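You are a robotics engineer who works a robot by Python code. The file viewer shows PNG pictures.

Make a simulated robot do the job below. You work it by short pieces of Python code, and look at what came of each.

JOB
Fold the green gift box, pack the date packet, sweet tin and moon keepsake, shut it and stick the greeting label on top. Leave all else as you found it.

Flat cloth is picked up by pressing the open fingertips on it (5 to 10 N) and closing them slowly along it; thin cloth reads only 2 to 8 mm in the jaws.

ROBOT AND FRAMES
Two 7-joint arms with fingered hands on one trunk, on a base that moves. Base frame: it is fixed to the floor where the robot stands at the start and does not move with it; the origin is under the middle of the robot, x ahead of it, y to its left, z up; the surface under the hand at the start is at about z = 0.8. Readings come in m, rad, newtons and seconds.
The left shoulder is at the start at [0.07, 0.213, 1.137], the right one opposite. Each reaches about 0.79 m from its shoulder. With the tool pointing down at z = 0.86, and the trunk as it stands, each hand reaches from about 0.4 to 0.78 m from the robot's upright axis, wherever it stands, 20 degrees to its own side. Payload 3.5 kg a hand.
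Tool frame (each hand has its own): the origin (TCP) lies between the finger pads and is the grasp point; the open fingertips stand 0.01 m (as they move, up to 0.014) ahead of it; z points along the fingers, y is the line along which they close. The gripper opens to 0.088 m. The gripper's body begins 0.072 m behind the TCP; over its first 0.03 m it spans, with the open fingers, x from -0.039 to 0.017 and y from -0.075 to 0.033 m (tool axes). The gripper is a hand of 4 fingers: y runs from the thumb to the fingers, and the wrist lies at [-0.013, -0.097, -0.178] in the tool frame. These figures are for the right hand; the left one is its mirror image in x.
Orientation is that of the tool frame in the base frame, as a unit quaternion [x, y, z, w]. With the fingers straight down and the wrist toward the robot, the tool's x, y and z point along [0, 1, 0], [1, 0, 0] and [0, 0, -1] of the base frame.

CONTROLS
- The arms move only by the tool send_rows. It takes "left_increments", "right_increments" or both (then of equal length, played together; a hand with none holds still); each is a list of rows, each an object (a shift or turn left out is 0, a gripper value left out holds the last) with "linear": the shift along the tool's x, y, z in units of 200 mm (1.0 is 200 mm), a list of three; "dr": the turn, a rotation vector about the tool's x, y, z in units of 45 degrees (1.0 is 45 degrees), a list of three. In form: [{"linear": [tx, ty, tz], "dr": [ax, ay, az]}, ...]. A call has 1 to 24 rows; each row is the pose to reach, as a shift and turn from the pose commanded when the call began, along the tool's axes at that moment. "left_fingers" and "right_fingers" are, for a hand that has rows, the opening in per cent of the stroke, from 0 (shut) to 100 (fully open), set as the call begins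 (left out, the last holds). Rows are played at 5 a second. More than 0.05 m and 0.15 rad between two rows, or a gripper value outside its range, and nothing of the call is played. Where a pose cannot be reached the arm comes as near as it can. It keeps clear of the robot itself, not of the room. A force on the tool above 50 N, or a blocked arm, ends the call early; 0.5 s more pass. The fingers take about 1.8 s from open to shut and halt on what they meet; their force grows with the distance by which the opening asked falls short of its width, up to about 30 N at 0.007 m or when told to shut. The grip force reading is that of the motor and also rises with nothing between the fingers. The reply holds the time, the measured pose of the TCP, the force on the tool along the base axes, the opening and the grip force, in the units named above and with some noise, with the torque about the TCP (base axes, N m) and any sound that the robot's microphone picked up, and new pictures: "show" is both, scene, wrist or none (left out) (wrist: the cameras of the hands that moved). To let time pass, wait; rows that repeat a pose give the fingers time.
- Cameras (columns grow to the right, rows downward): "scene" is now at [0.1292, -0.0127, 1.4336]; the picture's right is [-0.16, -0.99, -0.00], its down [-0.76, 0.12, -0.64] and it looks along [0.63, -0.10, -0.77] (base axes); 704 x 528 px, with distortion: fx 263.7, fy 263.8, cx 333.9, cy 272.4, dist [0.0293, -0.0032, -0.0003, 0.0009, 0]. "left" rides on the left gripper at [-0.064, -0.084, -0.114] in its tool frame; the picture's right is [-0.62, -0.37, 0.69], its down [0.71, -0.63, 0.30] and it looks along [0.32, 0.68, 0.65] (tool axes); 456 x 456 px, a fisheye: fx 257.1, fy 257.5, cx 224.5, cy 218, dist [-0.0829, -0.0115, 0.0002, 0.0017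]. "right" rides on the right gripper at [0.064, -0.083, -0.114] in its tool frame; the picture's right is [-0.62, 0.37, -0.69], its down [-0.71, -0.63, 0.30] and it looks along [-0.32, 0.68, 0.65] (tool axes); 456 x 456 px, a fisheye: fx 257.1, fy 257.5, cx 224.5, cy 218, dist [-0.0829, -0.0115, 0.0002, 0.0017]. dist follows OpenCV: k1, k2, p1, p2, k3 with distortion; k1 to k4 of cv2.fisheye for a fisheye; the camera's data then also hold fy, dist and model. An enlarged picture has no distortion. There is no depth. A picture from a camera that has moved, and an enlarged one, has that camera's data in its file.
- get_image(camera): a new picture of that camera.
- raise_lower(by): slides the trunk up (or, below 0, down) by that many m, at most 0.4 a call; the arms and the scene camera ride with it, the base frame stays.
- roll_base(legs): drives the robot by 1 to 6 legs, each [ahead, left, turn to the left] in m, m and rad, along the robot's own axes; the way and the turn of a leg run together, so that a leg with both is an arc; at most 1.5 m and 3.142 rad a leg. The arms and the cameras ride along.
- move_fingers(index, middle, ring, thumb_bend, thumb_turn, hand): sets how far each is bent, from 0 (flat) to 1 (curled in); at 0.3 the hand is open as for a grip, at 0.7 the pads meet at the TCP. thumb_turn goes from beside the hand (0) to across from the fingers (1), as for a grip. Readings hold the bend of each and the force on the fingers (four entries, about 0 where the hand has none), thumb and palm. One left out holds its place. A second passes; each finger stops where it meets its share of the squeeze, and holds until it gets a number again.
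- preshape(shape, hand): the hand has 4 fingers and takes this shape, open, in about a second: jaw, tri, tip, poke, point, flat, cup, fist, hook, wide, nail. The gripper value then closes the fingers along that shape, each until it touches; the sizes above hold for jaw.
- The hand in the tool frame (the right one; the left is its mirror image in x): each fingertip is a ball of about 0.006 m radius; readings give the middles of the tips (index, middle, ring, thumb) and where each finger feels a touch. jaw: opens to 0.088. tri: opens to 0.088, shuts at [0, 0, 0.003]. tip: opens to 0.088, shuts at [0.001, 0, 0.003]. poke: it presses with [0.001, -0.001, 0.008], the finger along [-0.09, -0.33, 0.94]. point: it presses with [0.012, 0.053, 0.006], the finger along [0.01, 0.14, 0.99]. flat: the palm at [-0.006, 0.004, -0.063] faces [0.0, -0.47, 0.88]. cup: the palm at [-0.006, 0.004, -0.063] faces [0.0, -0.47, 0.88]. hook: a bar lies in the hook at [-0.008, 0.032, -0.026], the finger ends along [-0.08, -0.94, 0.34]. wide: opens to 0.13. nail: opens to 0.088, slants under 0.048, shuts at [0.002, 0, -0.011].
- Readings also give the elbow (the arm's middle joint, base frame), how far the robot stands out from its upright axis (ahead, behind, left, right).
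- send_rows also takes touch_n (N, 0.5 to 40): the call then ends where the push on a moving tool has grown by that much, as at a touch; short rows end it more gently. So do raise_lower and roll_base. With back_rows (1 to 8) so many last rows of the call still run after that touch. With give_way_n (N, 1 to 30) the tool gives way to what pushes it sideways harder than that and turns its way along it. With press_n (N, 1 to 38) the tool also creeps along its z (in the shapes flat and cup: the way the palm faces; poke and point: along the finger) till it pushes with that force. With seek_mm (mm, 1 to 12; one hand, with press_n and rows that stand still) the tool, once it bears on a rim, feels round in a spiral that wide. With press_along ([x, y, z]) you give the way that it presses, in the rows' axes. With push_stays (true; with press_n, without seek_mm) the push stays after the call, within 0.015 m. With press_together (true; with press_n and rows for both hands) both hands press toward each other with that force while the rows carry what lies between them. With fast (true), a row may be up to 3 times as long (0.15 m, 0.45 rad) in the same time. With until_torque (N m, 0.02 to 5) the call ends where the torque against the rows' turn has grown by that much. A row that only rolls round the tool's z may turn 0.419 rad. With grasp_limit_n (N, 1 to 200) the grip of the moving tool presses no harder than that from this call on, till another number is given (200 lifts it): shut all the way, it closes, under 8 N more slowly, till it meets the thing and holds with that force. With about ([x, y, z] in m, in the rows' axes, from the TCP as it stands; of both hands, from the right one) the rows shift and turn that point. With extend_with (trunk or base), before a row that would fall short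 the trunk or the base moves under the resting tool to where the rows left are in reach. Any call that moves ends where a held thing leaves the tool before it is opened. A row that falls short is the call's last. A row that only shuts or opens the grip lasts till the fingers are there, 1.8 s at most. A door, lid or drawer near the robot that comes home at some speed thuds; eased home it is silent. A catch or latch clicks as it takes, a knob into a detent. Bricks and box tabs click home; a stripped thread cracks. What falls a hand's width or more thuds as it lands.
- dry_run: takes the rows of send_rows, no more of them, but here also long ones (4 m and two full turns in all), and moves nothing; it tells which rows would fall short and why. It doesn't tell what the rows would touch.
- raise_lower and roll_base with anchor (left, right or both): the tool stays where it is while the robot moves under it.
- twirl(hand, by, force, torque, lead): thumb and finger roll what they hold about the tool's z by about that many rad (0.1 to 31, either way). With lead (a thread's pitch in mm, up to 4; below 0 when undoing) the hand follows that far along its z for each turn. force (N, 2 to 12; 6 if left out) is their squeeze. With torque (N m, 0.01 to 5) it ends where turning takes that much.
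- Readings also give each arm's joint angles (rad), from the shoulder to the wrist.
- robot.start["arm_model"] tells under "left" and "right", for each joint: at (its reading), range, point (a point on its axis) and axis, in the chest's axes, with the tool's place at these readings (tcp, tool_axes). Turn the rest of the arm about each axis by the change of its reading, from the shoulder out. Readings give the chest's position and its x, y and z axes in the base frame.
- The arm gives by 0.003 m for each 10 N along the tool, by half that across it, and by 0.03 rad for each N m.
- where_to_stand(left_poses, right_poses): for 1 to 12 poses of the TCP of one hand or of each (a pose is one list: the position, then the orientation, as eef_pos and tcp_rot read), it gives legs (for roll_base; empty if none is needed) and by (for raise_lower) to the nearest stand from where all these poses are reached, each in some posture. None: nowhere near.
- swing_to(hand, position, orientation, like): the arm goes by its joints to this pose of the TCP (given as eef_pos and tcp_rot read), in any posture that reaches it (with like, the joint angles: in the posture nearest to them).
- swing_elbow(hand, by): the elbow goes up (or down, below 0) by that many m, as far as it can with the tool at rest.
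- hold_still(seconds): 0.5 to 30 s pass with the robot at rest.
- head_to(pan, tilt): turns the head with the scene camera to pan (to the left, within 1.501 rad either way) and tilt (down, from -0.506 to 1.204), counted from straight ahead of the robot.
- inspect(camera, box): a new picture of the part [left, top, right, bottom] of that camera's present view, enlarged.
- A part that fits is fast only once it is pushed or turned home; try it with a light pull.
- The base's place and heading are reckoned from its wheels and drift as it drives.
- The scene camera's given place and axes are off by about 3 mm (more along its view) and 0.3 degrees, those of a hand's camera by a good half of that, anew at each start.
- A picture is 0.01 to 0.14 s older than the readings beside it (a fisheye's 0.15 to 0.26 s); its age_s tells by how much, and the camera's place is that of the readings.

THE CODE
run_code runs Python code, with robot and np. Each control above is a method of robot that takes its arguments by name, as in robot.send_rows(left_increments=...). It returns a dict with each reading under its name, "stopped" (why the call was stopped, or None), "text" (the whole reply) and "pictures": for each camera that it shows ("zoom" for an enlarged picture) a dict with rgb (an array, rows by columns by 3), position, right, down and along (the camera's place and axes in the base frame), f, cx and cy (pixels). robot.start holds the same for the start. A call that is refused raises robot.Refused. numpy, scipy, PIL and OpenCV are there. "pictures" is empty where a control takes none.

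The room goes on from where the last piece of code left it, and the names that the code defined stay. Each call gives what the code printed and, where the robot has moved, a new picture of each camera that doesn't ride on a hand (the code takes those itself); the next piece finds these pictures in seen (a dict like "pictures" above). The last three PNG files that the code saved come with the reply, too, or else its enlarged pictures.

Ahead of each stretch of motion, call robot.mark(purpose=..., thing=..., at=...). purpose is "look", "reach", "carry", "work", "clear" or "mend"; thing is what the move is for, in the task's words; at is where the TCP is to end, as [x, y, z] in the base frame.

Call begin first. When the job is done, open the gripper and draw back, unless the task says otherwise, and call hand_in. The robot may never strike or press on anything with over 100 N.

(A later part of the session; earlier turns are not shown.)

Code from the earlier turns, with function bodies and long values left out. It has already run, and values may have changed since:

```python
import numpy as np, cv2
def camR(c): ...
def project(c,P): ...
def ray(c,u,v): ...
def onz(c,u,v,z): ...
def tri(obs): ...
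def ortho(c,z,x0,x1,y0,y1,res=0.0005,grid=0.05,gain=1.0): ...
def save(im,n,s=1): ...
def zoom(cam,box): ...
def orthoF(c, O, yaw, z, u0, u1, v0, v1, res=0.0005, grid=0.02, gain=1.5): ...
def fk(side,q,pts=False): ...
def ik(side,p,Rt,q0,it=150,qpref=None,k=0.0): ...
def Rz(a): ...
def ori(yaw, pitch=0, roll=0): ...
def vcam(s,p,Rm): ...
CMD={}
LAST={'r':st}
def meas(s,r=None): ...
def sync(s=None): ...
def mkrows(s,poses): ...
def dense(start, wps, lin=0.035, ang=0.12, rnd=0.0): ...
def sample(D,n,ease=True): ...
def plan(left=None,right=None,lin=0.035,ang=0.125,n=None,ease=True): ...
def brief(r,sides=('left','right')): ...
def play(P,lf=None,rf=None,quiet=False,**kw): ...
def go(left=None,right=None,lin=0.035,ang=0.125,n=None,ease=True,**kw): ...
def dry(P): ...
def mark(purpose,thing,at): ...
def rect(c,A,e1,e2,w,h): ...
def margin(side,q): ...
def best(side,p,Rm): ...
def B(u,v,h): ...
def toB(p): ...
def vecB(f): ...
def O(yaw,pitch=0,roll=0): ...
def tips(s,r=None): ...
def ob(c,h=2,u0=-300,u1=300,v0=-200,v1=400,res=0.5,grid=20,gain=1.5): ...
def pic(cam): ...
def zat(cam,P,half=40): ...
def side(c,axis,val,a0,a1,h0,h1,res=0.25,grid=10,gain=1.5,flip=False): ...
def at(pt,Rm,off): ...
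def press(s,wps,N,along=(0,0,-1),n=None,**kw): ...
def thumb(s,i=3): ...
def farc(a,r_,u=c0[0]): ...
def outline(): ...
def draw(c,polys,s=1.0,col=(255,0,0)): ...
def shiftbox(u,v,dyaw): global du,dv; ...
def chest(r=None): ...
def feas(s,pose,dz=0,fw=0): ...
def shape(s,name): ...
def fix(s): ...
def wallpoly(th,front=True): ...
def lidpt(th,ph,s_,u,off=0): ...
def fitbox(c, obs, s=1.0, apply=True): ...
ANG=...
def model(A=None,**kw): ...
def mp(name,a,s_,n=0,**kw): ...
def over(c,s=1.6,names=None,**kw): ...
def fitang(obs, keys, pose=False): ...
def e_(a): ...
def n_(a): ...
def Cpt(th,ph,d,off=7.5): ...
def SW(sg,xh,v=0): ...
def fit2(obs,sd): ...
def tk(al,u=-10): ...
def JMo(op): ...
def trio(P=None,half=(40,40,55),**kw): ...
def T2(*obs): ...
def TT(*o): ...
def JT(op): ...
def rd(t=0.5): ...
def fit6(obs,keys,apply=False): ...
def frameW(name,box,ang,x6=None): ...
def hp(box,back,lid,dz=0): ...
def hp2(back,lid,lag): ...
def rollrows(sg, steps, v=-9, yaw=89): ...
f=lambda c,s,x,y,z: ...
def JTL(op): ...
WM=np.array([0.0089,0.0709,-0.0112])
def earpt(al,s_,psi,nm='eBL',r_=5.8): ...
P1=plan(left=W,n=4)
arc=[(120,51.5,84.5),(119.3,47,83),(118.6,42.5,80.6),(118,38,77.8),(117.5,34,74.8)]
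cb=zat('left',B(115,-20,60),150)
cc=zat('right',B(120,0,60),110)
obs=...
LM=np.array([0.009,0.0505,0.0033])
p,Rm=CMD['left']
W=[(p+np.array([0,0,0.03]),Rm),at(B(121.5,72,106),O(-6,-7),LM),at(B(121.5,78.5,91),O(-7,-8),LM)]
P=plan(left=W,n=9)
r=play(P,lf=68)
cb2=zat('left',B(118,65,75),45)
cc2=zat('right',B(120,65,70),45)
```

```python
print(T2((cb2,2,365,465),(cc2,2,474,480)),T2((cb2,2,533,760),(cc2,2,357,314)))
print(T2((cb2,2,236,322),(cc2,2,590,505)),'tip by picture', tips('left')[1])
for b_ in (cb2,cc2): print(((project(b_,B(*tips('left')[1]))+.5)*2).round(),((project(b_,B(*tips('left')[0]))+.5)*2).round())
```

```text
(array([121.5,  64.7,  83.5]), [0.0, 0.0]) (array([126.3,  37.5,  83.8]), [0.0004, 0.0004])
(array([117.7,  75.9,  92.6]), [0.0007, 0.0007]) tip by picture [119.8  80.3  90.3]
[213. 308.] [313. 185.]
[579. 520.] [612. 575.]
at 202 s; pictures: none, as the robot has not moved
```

```python
fix('left'); LM=np.array([0.0083,0.0502,0.004])
arc=[(120.5,78,86.5),(120.5,77.5,84),(120.4,76,83.5),(120.1,72,83.6),(119.8,67,83.5),(119.4,62,83),(119,56.6,82),(118.7,51.5,80.8),(118.3,46.6,79.2),(118,42,77.4),(117.8,38.5,75.6),(117.8,38,75.3)]
P={'left':[at(B(*p),O(-7,-8),LM) for p in arc]}; dry(P)
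mark('work','green gift box: back wall',P['left'][-1][0])
r=play(P,press_n=6,press_along=(CMD['left'][1].T@np.array([0,0,-1.])).tolist(),push_stays=True); print(tips('left'))
ANG.update(back=90,eBL=86.5,front=74.6)
cb=zat('left',B(115,-10,70),140); save(over(cb,2),'b.png',1); cc=zat('right',B(120,0,60),110); save(over(cc,2),'c.png',1)
```

```text
every row is in reach
left fingertips at the last pose, as now bent (base frame): [[0.577, -0.111, 0.878], [0.582, -0.098, 0.875], [0.587, -0.085, 0.879], [0.484, -0.078, 0.893]]
t 207.4 stopped: None
  left p [ 0.5348 -0.0934  0.8864] err mm [1.2 0.1 0.2] deg 0.6 F [1.7, 0.7, 4.6] open 0.0875 ff [0.0, 4.5, 0.1, 0.1, 0.1, 0.0] q [1.85, 0.04, 0.7, 2.15, 0.91, 0.65, 0.46]
  * left_still pressing with 6
  * left_touch [None, [0.0082, 0.0542, 0.009], None, None]
  * right_still pressing with 16
  * right_touch [None, [-0.0084, 0.0527, 0.0087], None, [0.0041, -0.0511, 0.0067]]
  * left joints allow a turn about the tool's z of [3.491, -3.665]
[[104.5  36.1  77.9]
 [118.   41.   77. ]
 [131.8  42.4  79.2]
 [122.8 -60.4  91.7]]
at 209 s; pictures: scene, b.png, c.png
```

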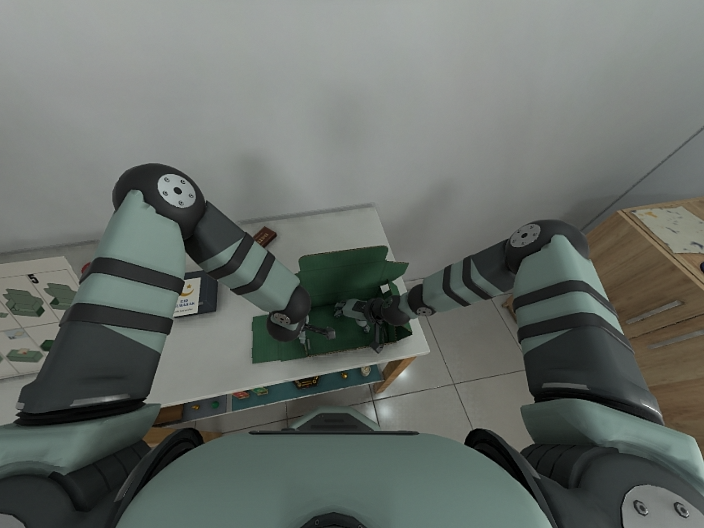

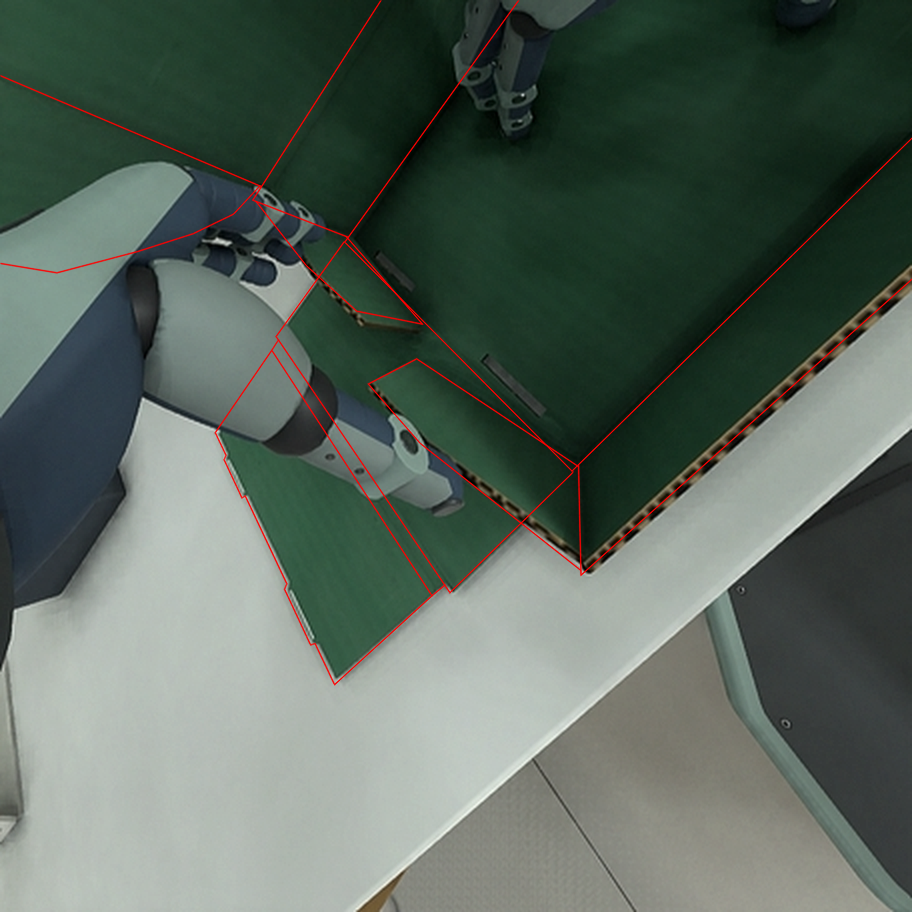

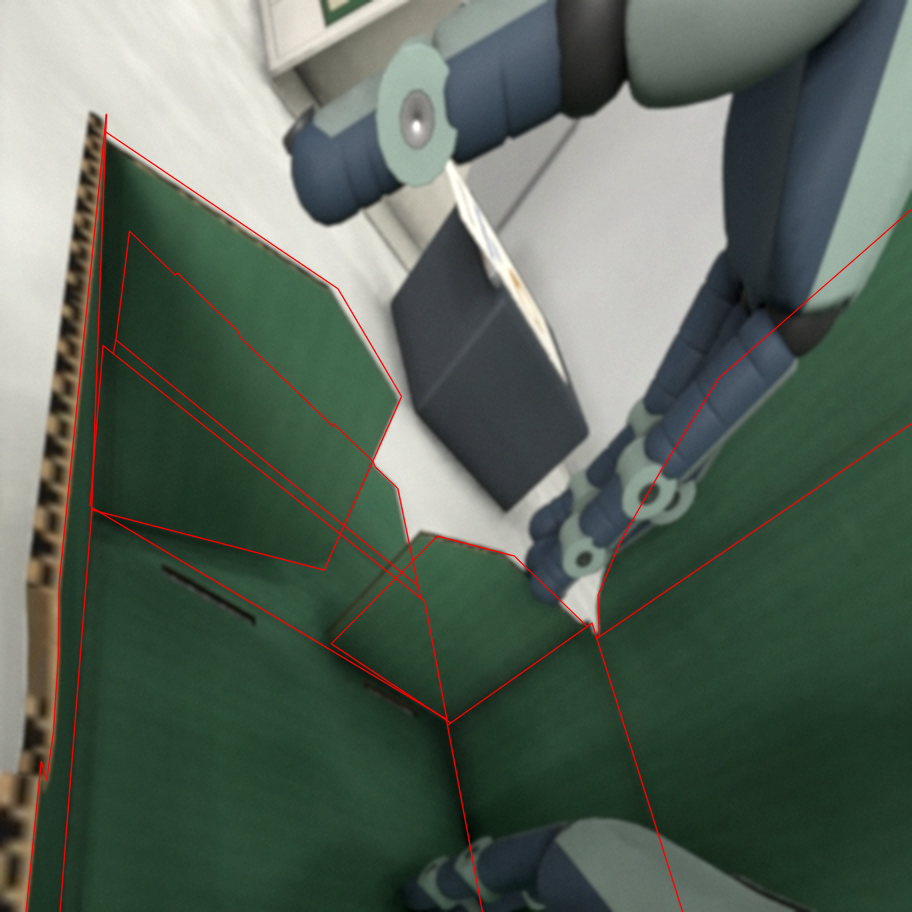

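```python
p,Rm=CMD['left']; piv=p+Rm@np.array(LAST['r']['left_fingertips'][1])
dR=O(-6.3,-1.3)@O(-7,-8).T
W=[(piv+dR@(p-piv),dR@Rm)]
mark('work','green gift box: front wall',W[-1][0])
r=go(left=W,n=3); print(tips('left'))
ff=r['left_finger forces']
if ff[4]>1.0 and ff[1]>2:
    r=robot.move_fingers(thumb_bend=0.52,hand='left'); LAST['r']=r; brief(r,['left']); print(tips('left'))
ANG.update(front=88,eFL=86)
cb=zat('left',B(115,-10,70),140); save(over(cb,2),'b.png',1); cc=zat('right',B(120,0,60),110); save(over(cc,2),'c.png',1)
```

```text
t 209.9 stopped: None
  left p [ 0.5328 -0.092   0.88  ] err mm [-1.2  1.8 -0.4] deg 0.3 F [0.2, -0.2, 8.2] open 0.0876 ff [0.1, 5.4, 0.0, 0.0, 3.6, 0.0] q [1.8, -0.07, 0.67, 2.17, 1.05, 0.78, 0.68]
  * left_touch [None, [0.0078, 0.0522, 0.0089], None, [0.001, -0.0501, 0.0046]]
  * right_still pressing with 16
  * right_touch [None, [-0.0088, 0.0528, 0.0089], None, [0.0041, -0.0509, 0.0073]]
  * left joints allow a turn about the tool's z of [0.175, -3.491]
[[106.1  34.6  76.9]
 [120.6  36.5  75.5]
 [133.5  40.5  78.6]
 [124.2 -64.5  79.6]]
t 211.3 stopped: None
  left p [ 0.5325 -0.092   0.8795] err mm [-1.5  1.8 -0.9] deg 0.6 F [1.2, 0.8, 7.9] open 0.083 ff [0.1, 2.8, 0.0, 0.1, 4.8, 0.0] q [1.8, -0.07, 0.67, 2.17, 1.05, 0.78, 0.68]
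  * left_mean force [0.66, 0.43, 8.22]
  * left_touch [None, [0.0086, 0.0517, 0.0094], None, [0.0003, -0.0487, 0.0057]]
  * right_mean force [-1.04, -0.49, 15.44]
  * right_still pressing with 16
  * right_touch [None, [-0.0077, 0.0531, 0.0094], None, [0.0038, -0.0514, 0.0072]]
[[106.   34.3  76.2]
 [120.   37.4  75.3]
 [133.5  40.2  77.9]
 [122.2 -62.3  78.9]]
at 212 s; pictures: scene, b.png, c.png
```

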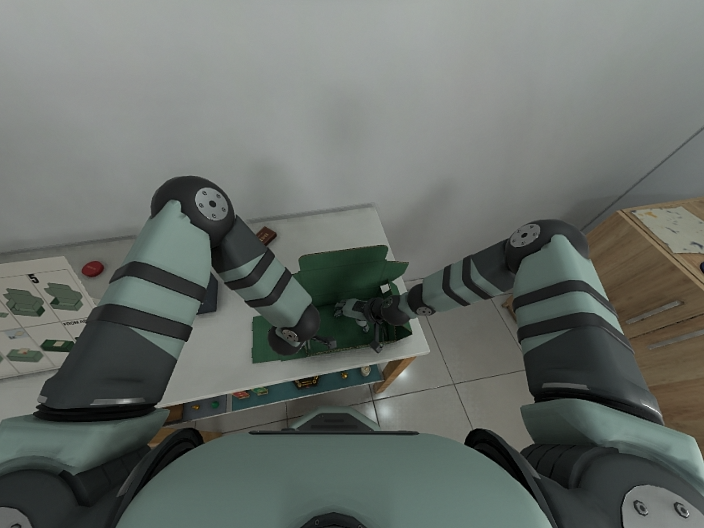

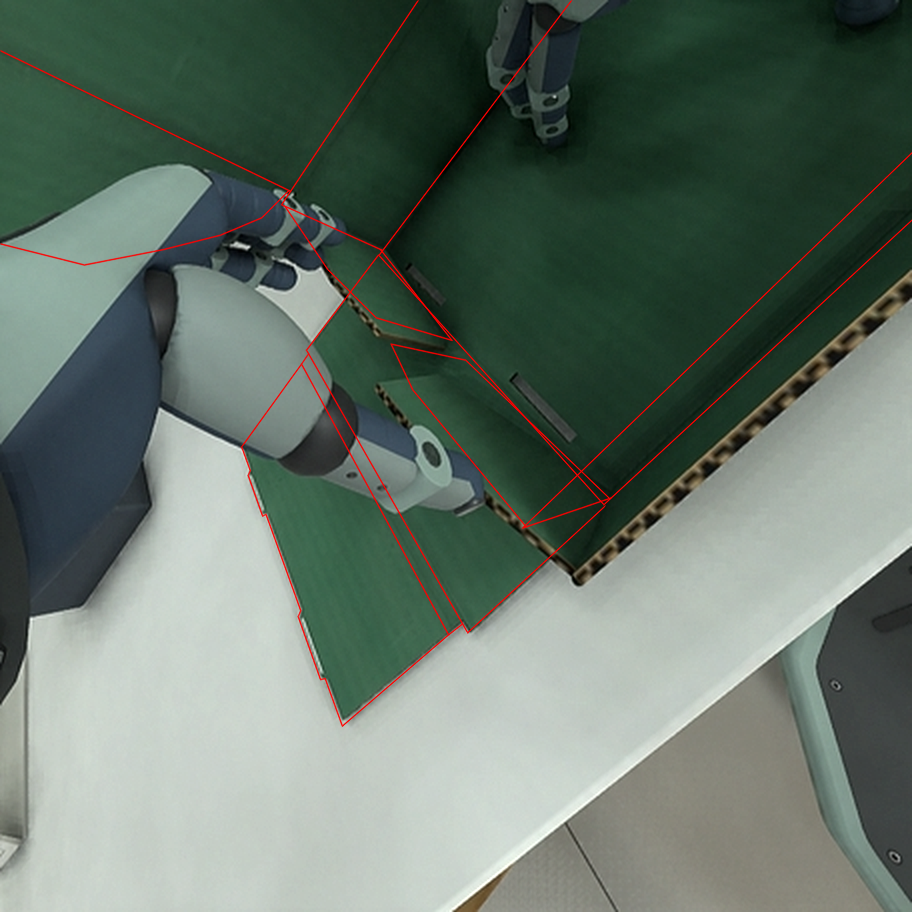

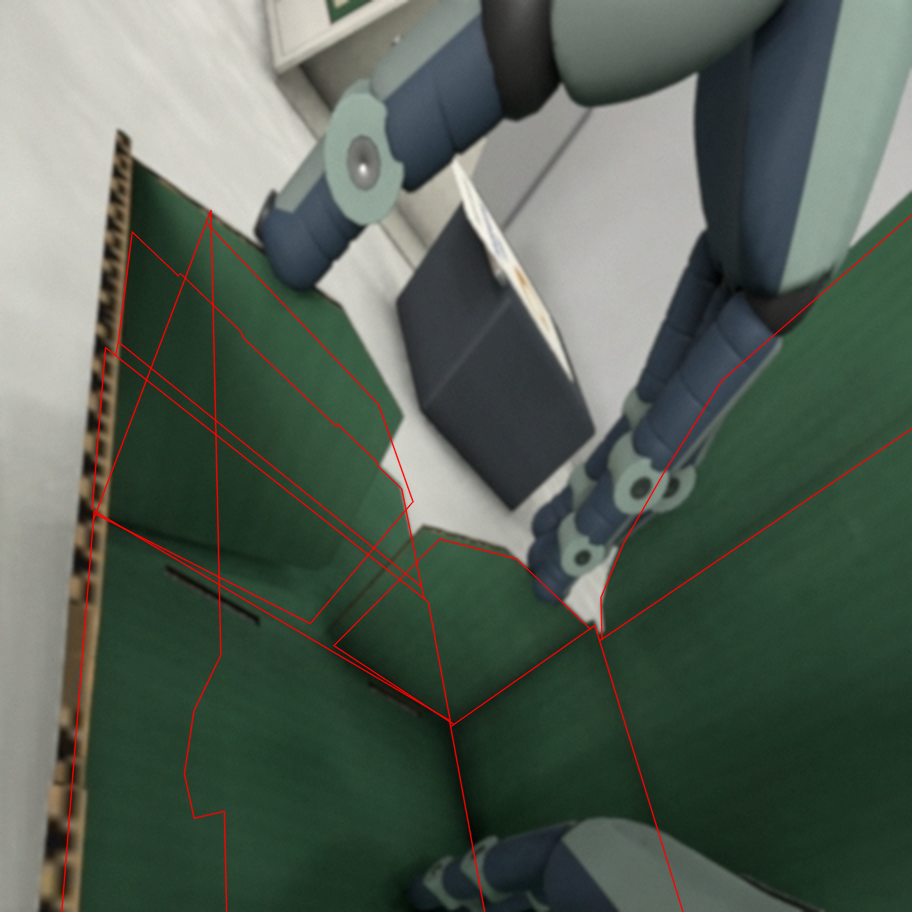

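```python
r=rd(); brief(r,['left']); print(tips('left'),r['left_bend'],r['left_gripper_force'])
```

```text
t 214.9 stopped: None
  left p [ 0.5326 -0.0922  0.8795] err mm [-1.4  1.6 -0.9] deg 0.6 F [0.3, -0.2, 7.6] open 0.0831 ff [0.1, 3.3, 0.0, 0.1, 4.7, 0.0] q [1.8, -0.07, 0.67, 2.17, 1.05, 0.78, 0.68]
  * left_mean force [0.9, 0.55, 8.21]
  * left_touch [None, [0.0078, 0.0517, 0.0086], None, [-0.0002, -0.0482, 0.0065]]
  * right_mean force [-1.72, -0.33, 16.16]
  * right_still pressing with 16
  * right_touch [None, [-0.0079, 0.053, 0.0097], None, [0.0048, -0.0513, 0.0074]]
[[105.9  34.5  76.2]
 [119.8  37.6  75.3]
 [133.3  40.3  77.9]
 [122.  -62.2  78.9]] [0.3, 0.3, 0.3, 0.36, 0.98] 3.7
at 215 s; pictures: scene
```

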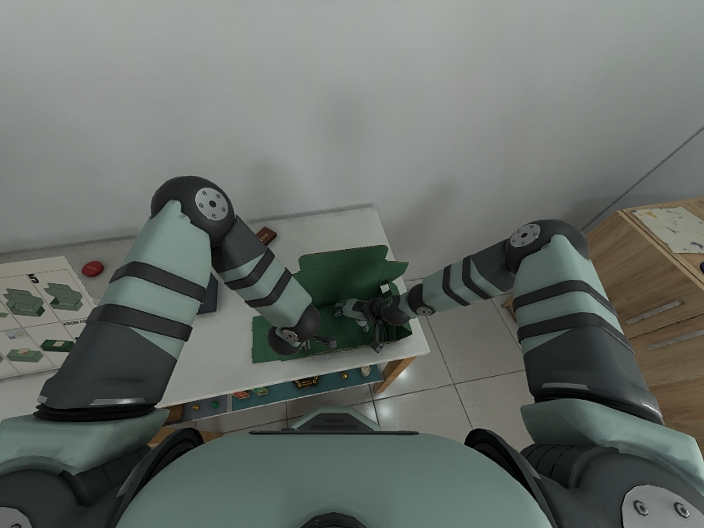

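```python
r=robot.send_rows(left_increments=[{'linear':[0,0,0]}],grasp_limit_n=200); LAST['r']=r; print(r['t'],r['left_bend'],r['left_finger forces'])
r=robot.move_fingers(thumb_bend=0.53,hand='left'); LAST['r']=r; brief(r,['left']); print(tips('left'),r['left_bend'])
cb=zat('left',B(115,-10,70),140); save(over(cb,2),'b.png',1); cc=zat('right',B(120,0,60),110); save(over(cc,2),'c.png',1)
```

```text
217.4 [0.3, 0.3, 0.3, 0.36, 0.98] [0.0, 3.1, 0.0, 0.0, 4.7, 0.1]
t 218.7 stopped: None
  left p [ 0.5323 -0.092   0.8798] err mm [-1.7  1.8 -0.6] deg 0.4 F [-0.5, 1.1, 9.8] open 0.0732 ff [0.0, 5.8, 0.0, 0.1, 3.4, 0.1] q [1.79, -0.07, 0.67, 2.17, 1.06, 0.78, 0.69]
  * left_mean force [-0.23, 0.72, 8.71]
  * left_touch [None, [0.0079, 0.0559, 0.0076], None, [-0.0036, -0.0427, 0.0081]]
  * right_mean force [-1.31, -0.12, 16.69]
  * right_still pressing with 16
  * right_touch [None, [-0.0083, 0.0529, 0.0095], None, [0.0043, -0.0504, 0.0073]]
[[106.1  34.2  76.7]
 [119.3  40.9  76.5]
 [133.6  39.9  78.4]
 [120.9 -52.8  78.7]] [0.3, 0.28, 0.3, 0.41, 0.98]
at 220 s; pictures: scene, b.png, c.png
```

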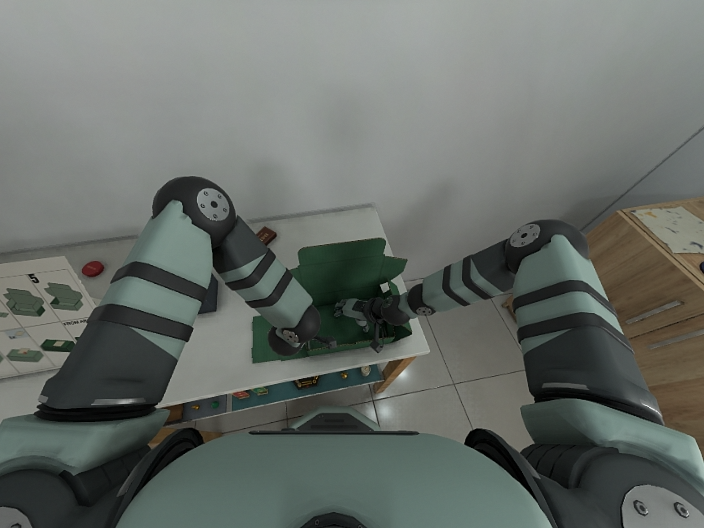

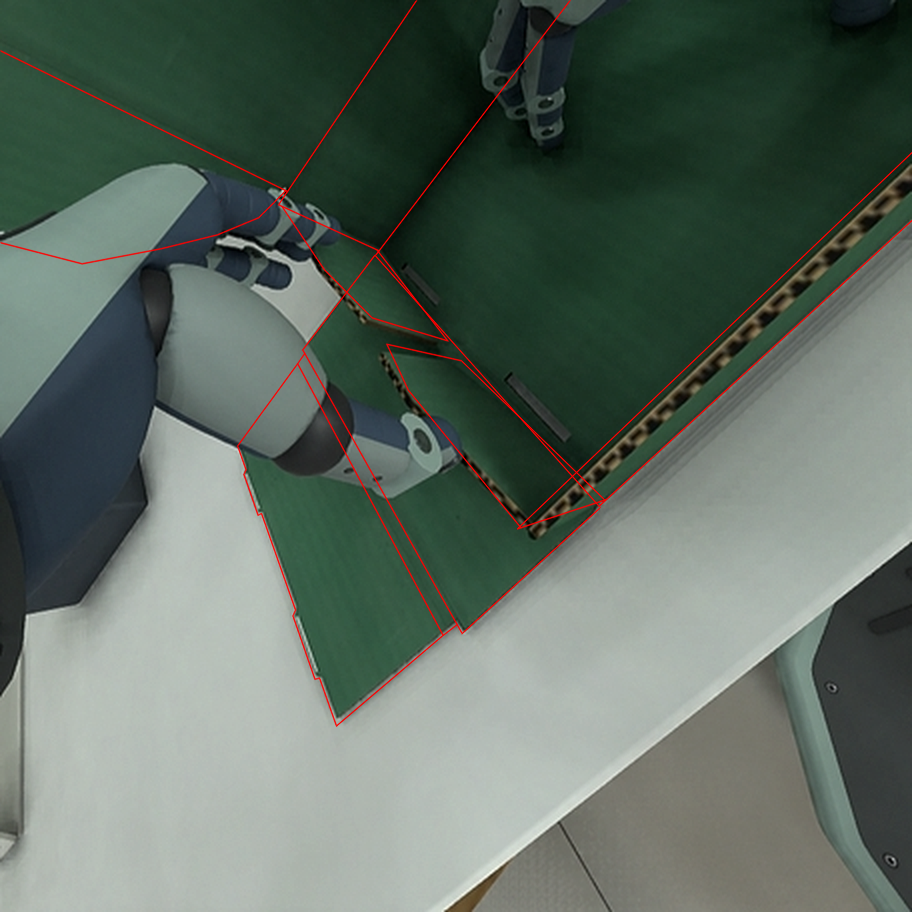

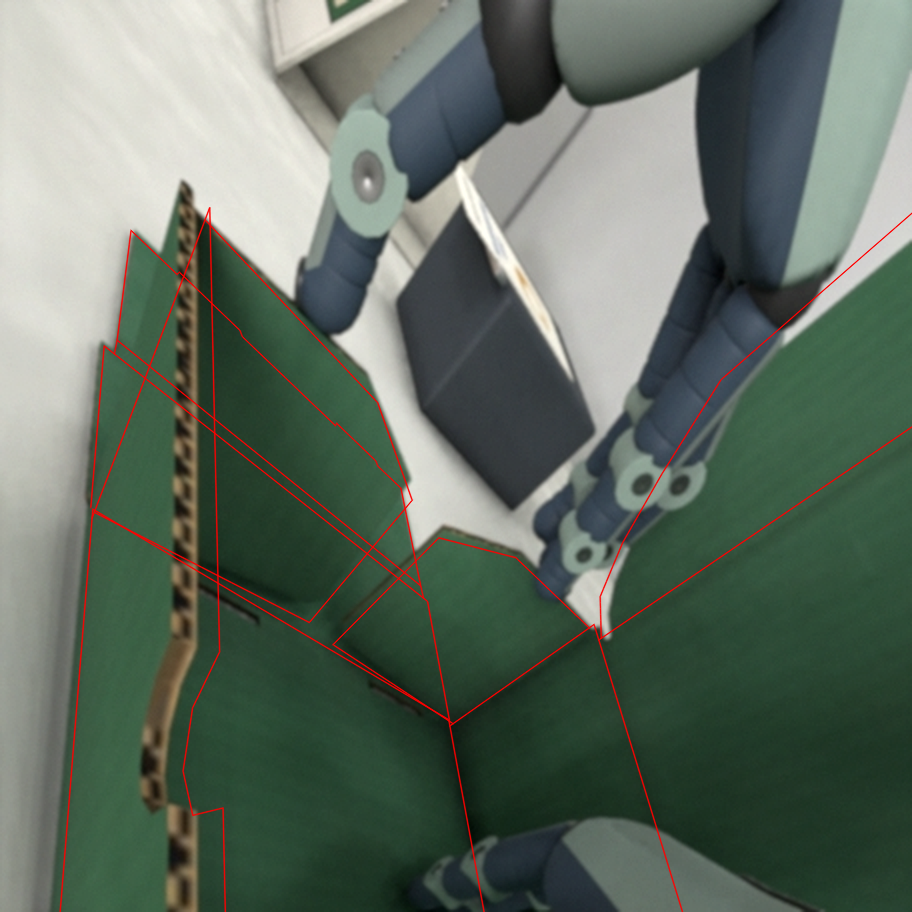

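```python
mark('work','green gift box: hold the left ears',meas('left')[0])
r=robot.send_rows(left_increments=[{'linear':[0,0,0]}]*4,press_n=11,press_along=(meas('left')[1].T@np.array([0,0,-1.])).tolist(),push_stays=True); LAST['r']=r; sync('left'); brief(r,['left']); print(tips('left'),r['left_bend'])
cb=zat('left',B(115,-10,70),140); save(over(cb,2),'b.png',1); cc=zat('right',B(120,0,60),110); save(over(cc,2),'c.png',1)
ca=zat('scene',B(-60,0,60),60); save(over(ca,1.5),'a.png',1)
```

```text
t 220.9 stopped: None
  left p [ 0.5334 -0.0922  0.8814] err mm [0. 0. 0.] deg 0.0 F [-0.5, 1.2, 12.5] open 0.0738 ff [0.0, 5.9, 0.0, 0.0, 5.3, 0.0] q [1.79, -0.07, 0.67, 2.17, 1.06, 0.78, 0.69]
  * left_mean force [-0.95, 1.18, 10.86]
  * left_still pressing with 11
  * left_touch [None, [0.0082, 0.0576, 0.008], None, [-0.0041, -0.0437, 0.008]]
  * right_mean force [-1.57, 0.14, 16.36]
  * right_still pressing with 16
  * right_touch [None, [-0.0081, 0.0531, 0.0105], None, [0.0045, -0.0509, 0.0075]]
  * left joints allow a turn about the tool's z of [0.175, -3.491]
[[106.   35.3  78.3]
 [119.1  42.   78.1]
 [133.4  41.1  80.1]
 [120.5 -51.6  80. ]] [0.3, 0.27, 0.3, 0.37, 0.98]
at 223 s; pictures: scene, b.png, c.png, a.png
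```

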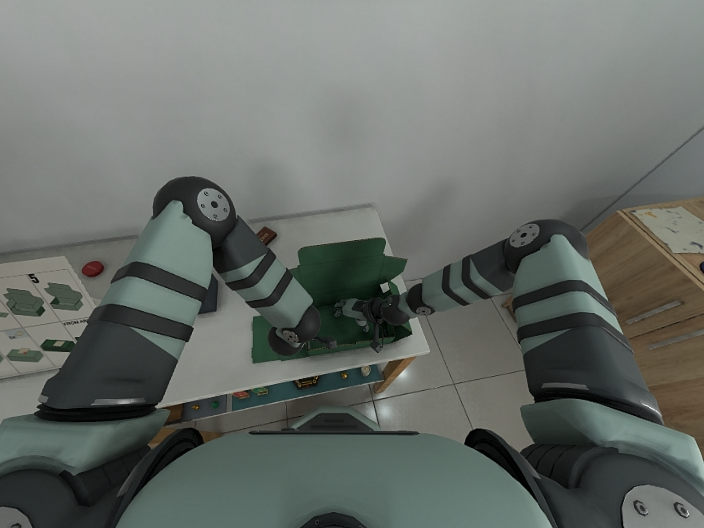

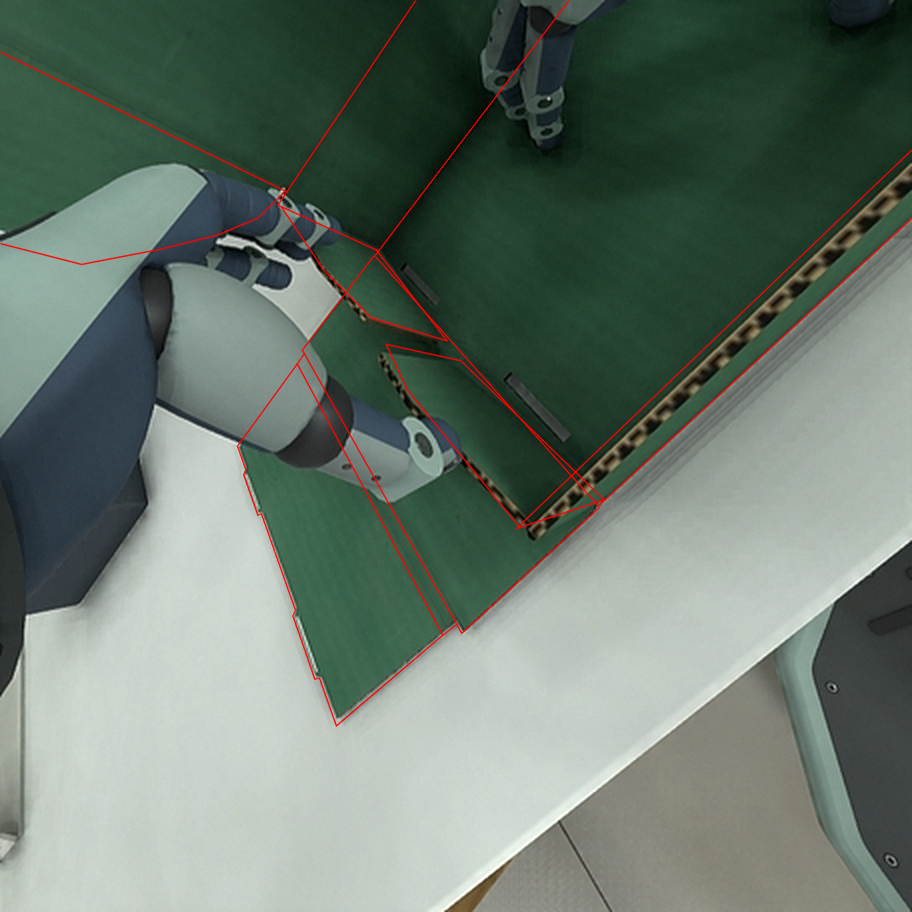

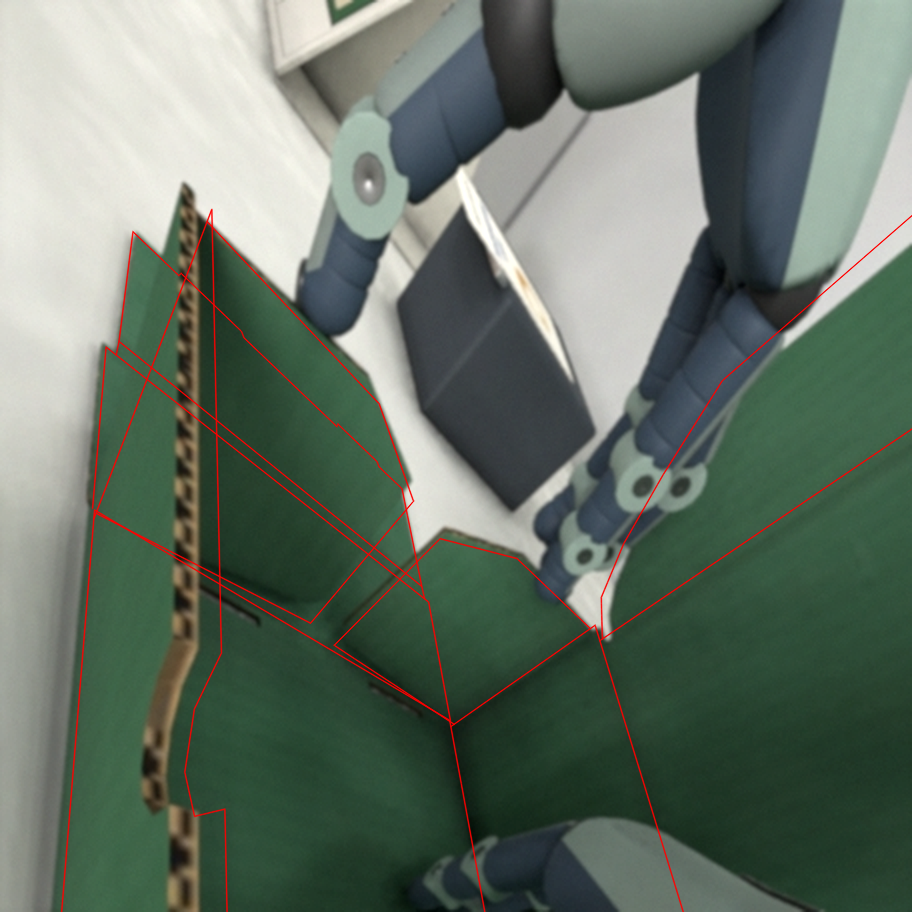

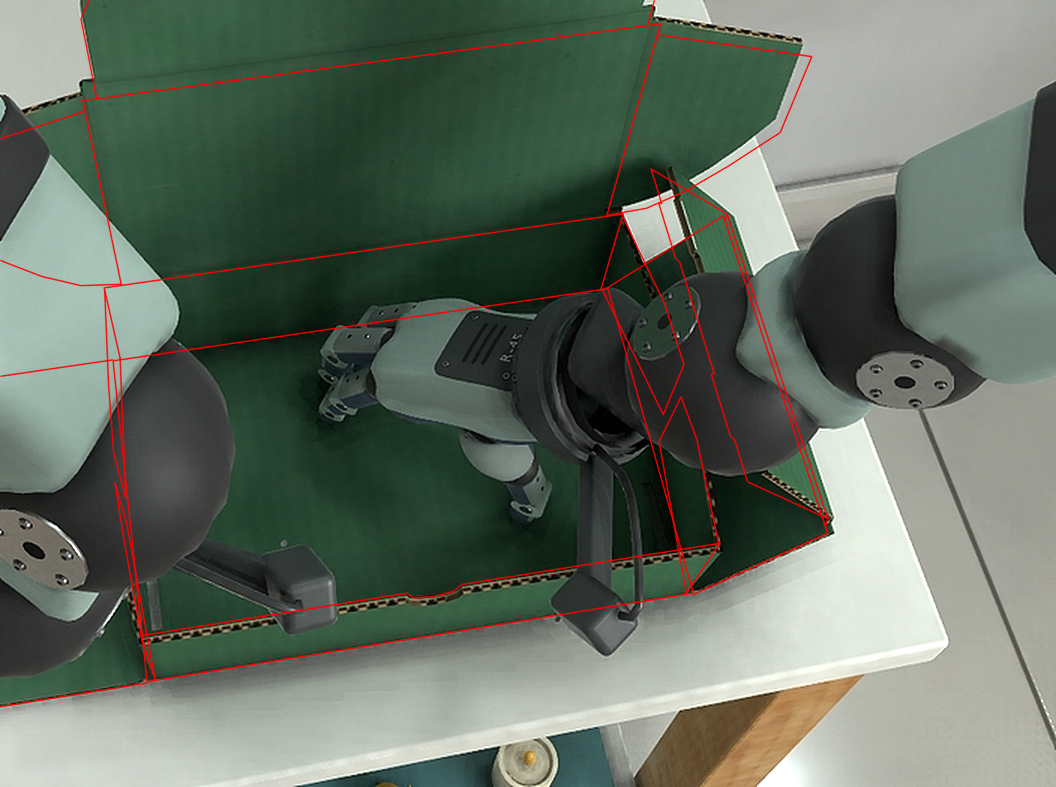

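```python
fix('right'); Rr=O(89,55); off=JT(0.088)
W=[(B(-22,0,70),O(52,2)),(B(-45,-2,165),O(66,12)),at(SW(-1,(48,140),-9),O(86,32),off),at(SW(-1,(70,75),-9),O(89,52),off),at(SW(-1,(63,53),-9),Rr,off)]
P=plan(right=W,lin=0.04,ang=0.13); print(len(P['right'])); dry(P)
mark('reach','green gift box: right wall',W[-1][0])
r=play(P,rf=100,grasp_limit_n=200); print(tips('right'))
W=[at(SW(-1,xh,-9),Rr,off) for xh in [(52,51),(37,52),(26.7,53),(17,55),(11,55)]]
P=plan(right=W,lin=0.012); print(len(P['right']))
mark('work','green gift box: right wall',W[-1][0])
r=play(P); brief(r,['left']); print(tips('right'),tips('left'))
ANG.update(sideR=85,stripR=45,innerR=35,front=86.5,back=88.5,lid=-1)
ca=zat('scene',B(-90,0,70),50); save(over(ca,1.5),'a.png',1); cb=zat('left',B(-110,0,50),60); save(over(cb,2),'b.png',1);  cc=zat('right',B(-110,-30,70),120); save(over(cc,2),'c.png',1)
```

```text
13
every row is in reach
right fingertips at the last pose, as now bent (base frame): [[0.491, -0.333, 0.93], [0.505, -0.334, 0.93], [0.518, -0.339, 0.932], [0.485, -0.389, 0.852]]
t 227.2 stopped: stopped in row 9 (left hand): the held thing left the tool; the commanded pose is now the measured one
  right p [ 0.5041 -0.3058  0.9649] err mm [11.1 55.  69.6] deg 32.3 F [-0.1, 0.5, 0.4] open 0.0853 ff [0.0, 0.0, 0.0, 0.0, 0.1, 0.1] q [1.94, 0.79, 0.36, 1.83, -0.39, -0.57, -1.86]
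  * left_still pressing with 11
  * left_touch [None, [0.0083, 0.0583, 0.0067], None, None]
  * right joints allow a turn about the tool's z of [1.571, -2.094]
  * stopped in row 9 (left hand) the held thing left the tool; the commanded pose is now the measured one
[[ -53.7   -1.8  183.6]
 [ -53.7   12.2  182.9]
 [ -57.9   25.1  184.9]
 [-143.   -16.2  143.1]]
12
t 230.1 stopped: None
  right p [ 0.5005 -0.3156  0.8963] err mm [-0.9 -6.1 -1. ] deg 0.5 F [-2.5, -5.9, 3.8] open 0.0805 ff [0.0, 0.0, 0.1, 0.0, 7.1, 0.0] q [0.91, 0.72, 1.24, 0.99, -0.84, -1.37, -1.64]
  * left_still pressing with 11
  * left_touch [None, [0.0141, 0.0664, 0.0041], None, None]
  * right_touch [None, None, None, [0.0033, -0.0581, 0.0046]]
  * right joints allow a turn about the tool's z of [6.283, -1.571]
t 230.1 stopped: None
  left p [ 0.5347 -0.0937  0.8752] err mm [ 1.3 -1.5 -6.2] deg 0.8 F [-0.8, 1.7, 8.5] open 0.05 ff [0.0, 8.0, 0.0, 0.0, 0.0, 0.1] q [1.78, -0.09, 0.66, 2.16, 1.08, 0.8, 0.71]
  * left_still pressing with 11
  * left_touch [None, [0.0141, 0.0664, 0.0041], None, None]
  * right_touch [None, None, None, [0.0033, -0.0581, 0.0046]]
  * right joints allow a turn about the tool's z of [6.283, -1.571]
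[[ -79.2  -12.6  135.1]
 [ -76.7    1.2  135.9]
 [ -79.3   14.6  136.9]
 [-138.5   -9.    53.2]] [[104.9  36.9  72.7]
 [118.9  52.5  76.2]
 [132.3  42.6  74.5]
 [113.2 -27.   79.1]]
at 232 s; pictures: scene, a.png, b.png, c.png
```

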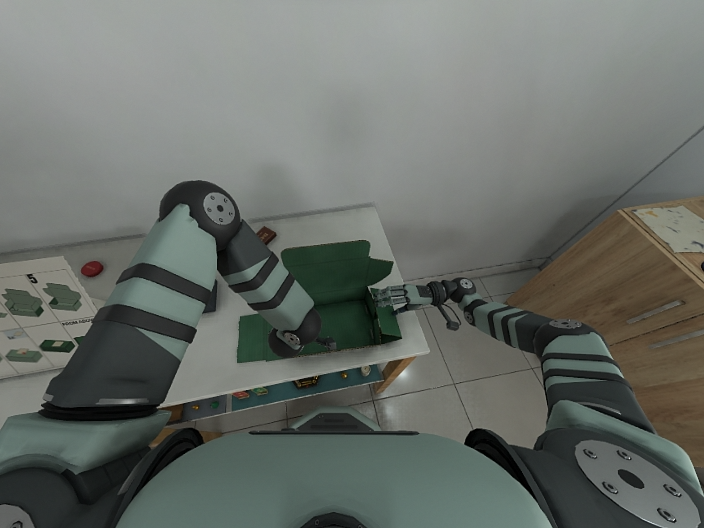

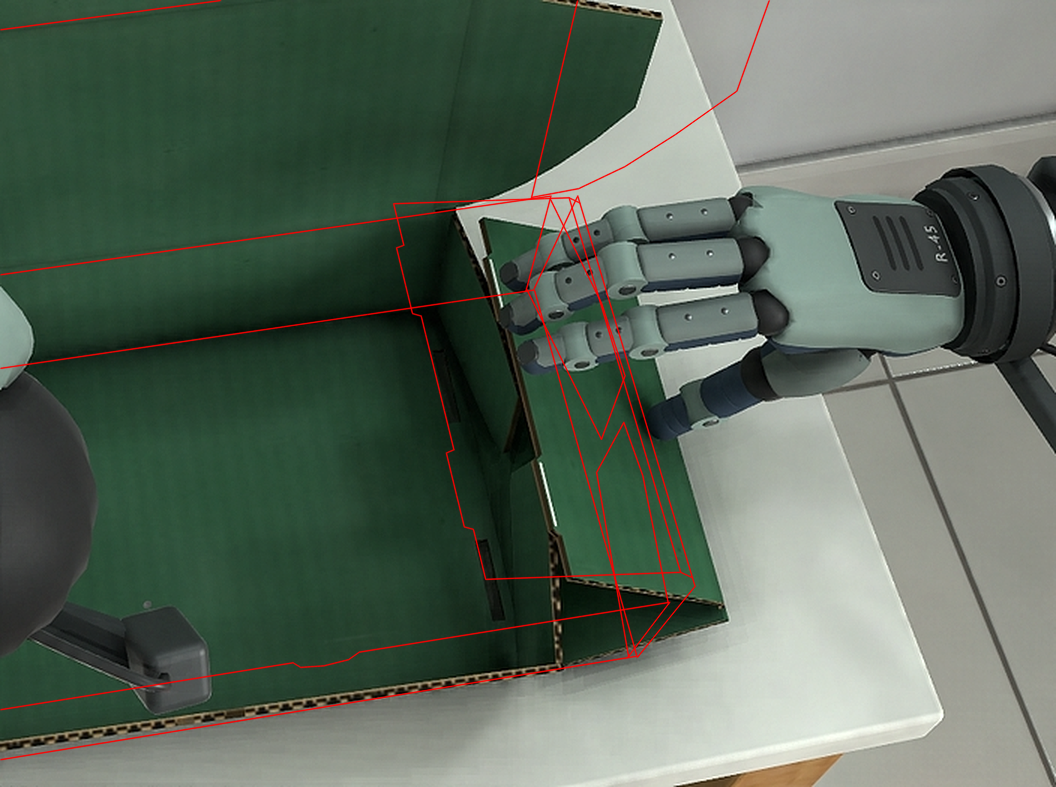

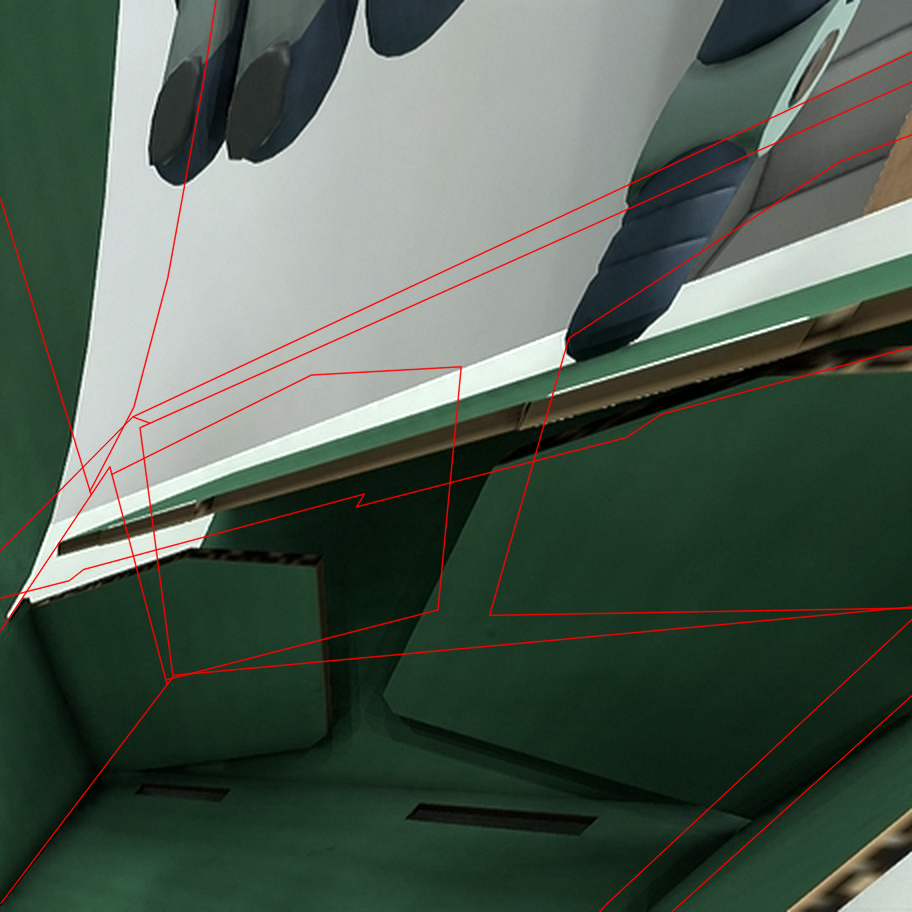

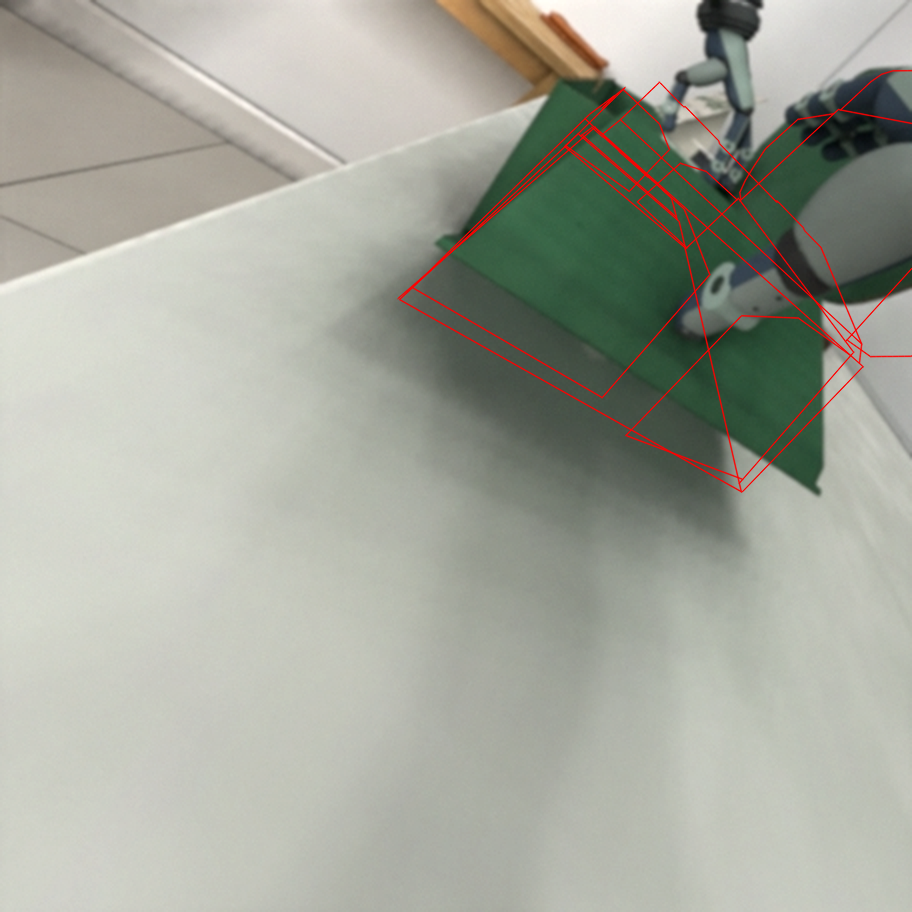

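```python
_play0=play
class Stop(Exception): pass
def play(P,lf=None,rf=None,quiet=False,ok=False,**kw):
    r=_play0(P,lf,rf,quiet,**kw)
    if r['stopped'] and not ok and 'touch_n' not in kw: raise Stop(r['stopped'])
    return r
cl=zat('scene',B(170,0,30),60); cb=zat('left',B(130,0,60),150)
obs=[(ca,1.5,446,387,'base',-112,39),(ca,1.5,491,580,'base',-112,-39),(ca,1.5,567,577,'innerR',-70,70),(ca,1.5,483,218,'innerR',70,70),(ca,1.5,727,620,'sideR',-75.5,73),(ca,1.5,560,666,'front',-115.5,73),(ca,1.5,456,210,'back',-115.5,73)]
ANG['stripR']=55
fitang(obs,['sideR','innerR','front','back'],pose=True)
save(over(cl,1.5),'a.png',1); save(over(cb,2),'b.png',1); save(over(ca,1.5),'c.png',1); print(tips('left'),tips('right'))
```

```text
{'sideR': 28.9, 'innerR': 66.3, 'front': 74.7, 'back': 89.0} pose [37.56  3.43 -1.53] res mm [0.5, -0.3, -0.6, -0.4, 1.0, 2.3, -0.4, -0.9, -1.2, -0.6, 0.3, -0.1, 0.3, -0.1]
{'O': array([ 0.53611168, -0.1729375 ]), 'yaw': np.float64(-10.802723994822989), 'z': 0.8}
[[ 68.2  31.6  72.7]
 [ 82.6  46.9  76.2]
 [ 95.7  36.6  74.5]
 [ 74.8 -32.4  79.1]] [[-117.1  -12.9  135.1]
 [-114.3    0.8  135.9]
 [-116.5   14.3  136.9]
 [-176.3   -7.8   53.2]]
at 235 s; pictures: a.png, b.png, c.png
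```

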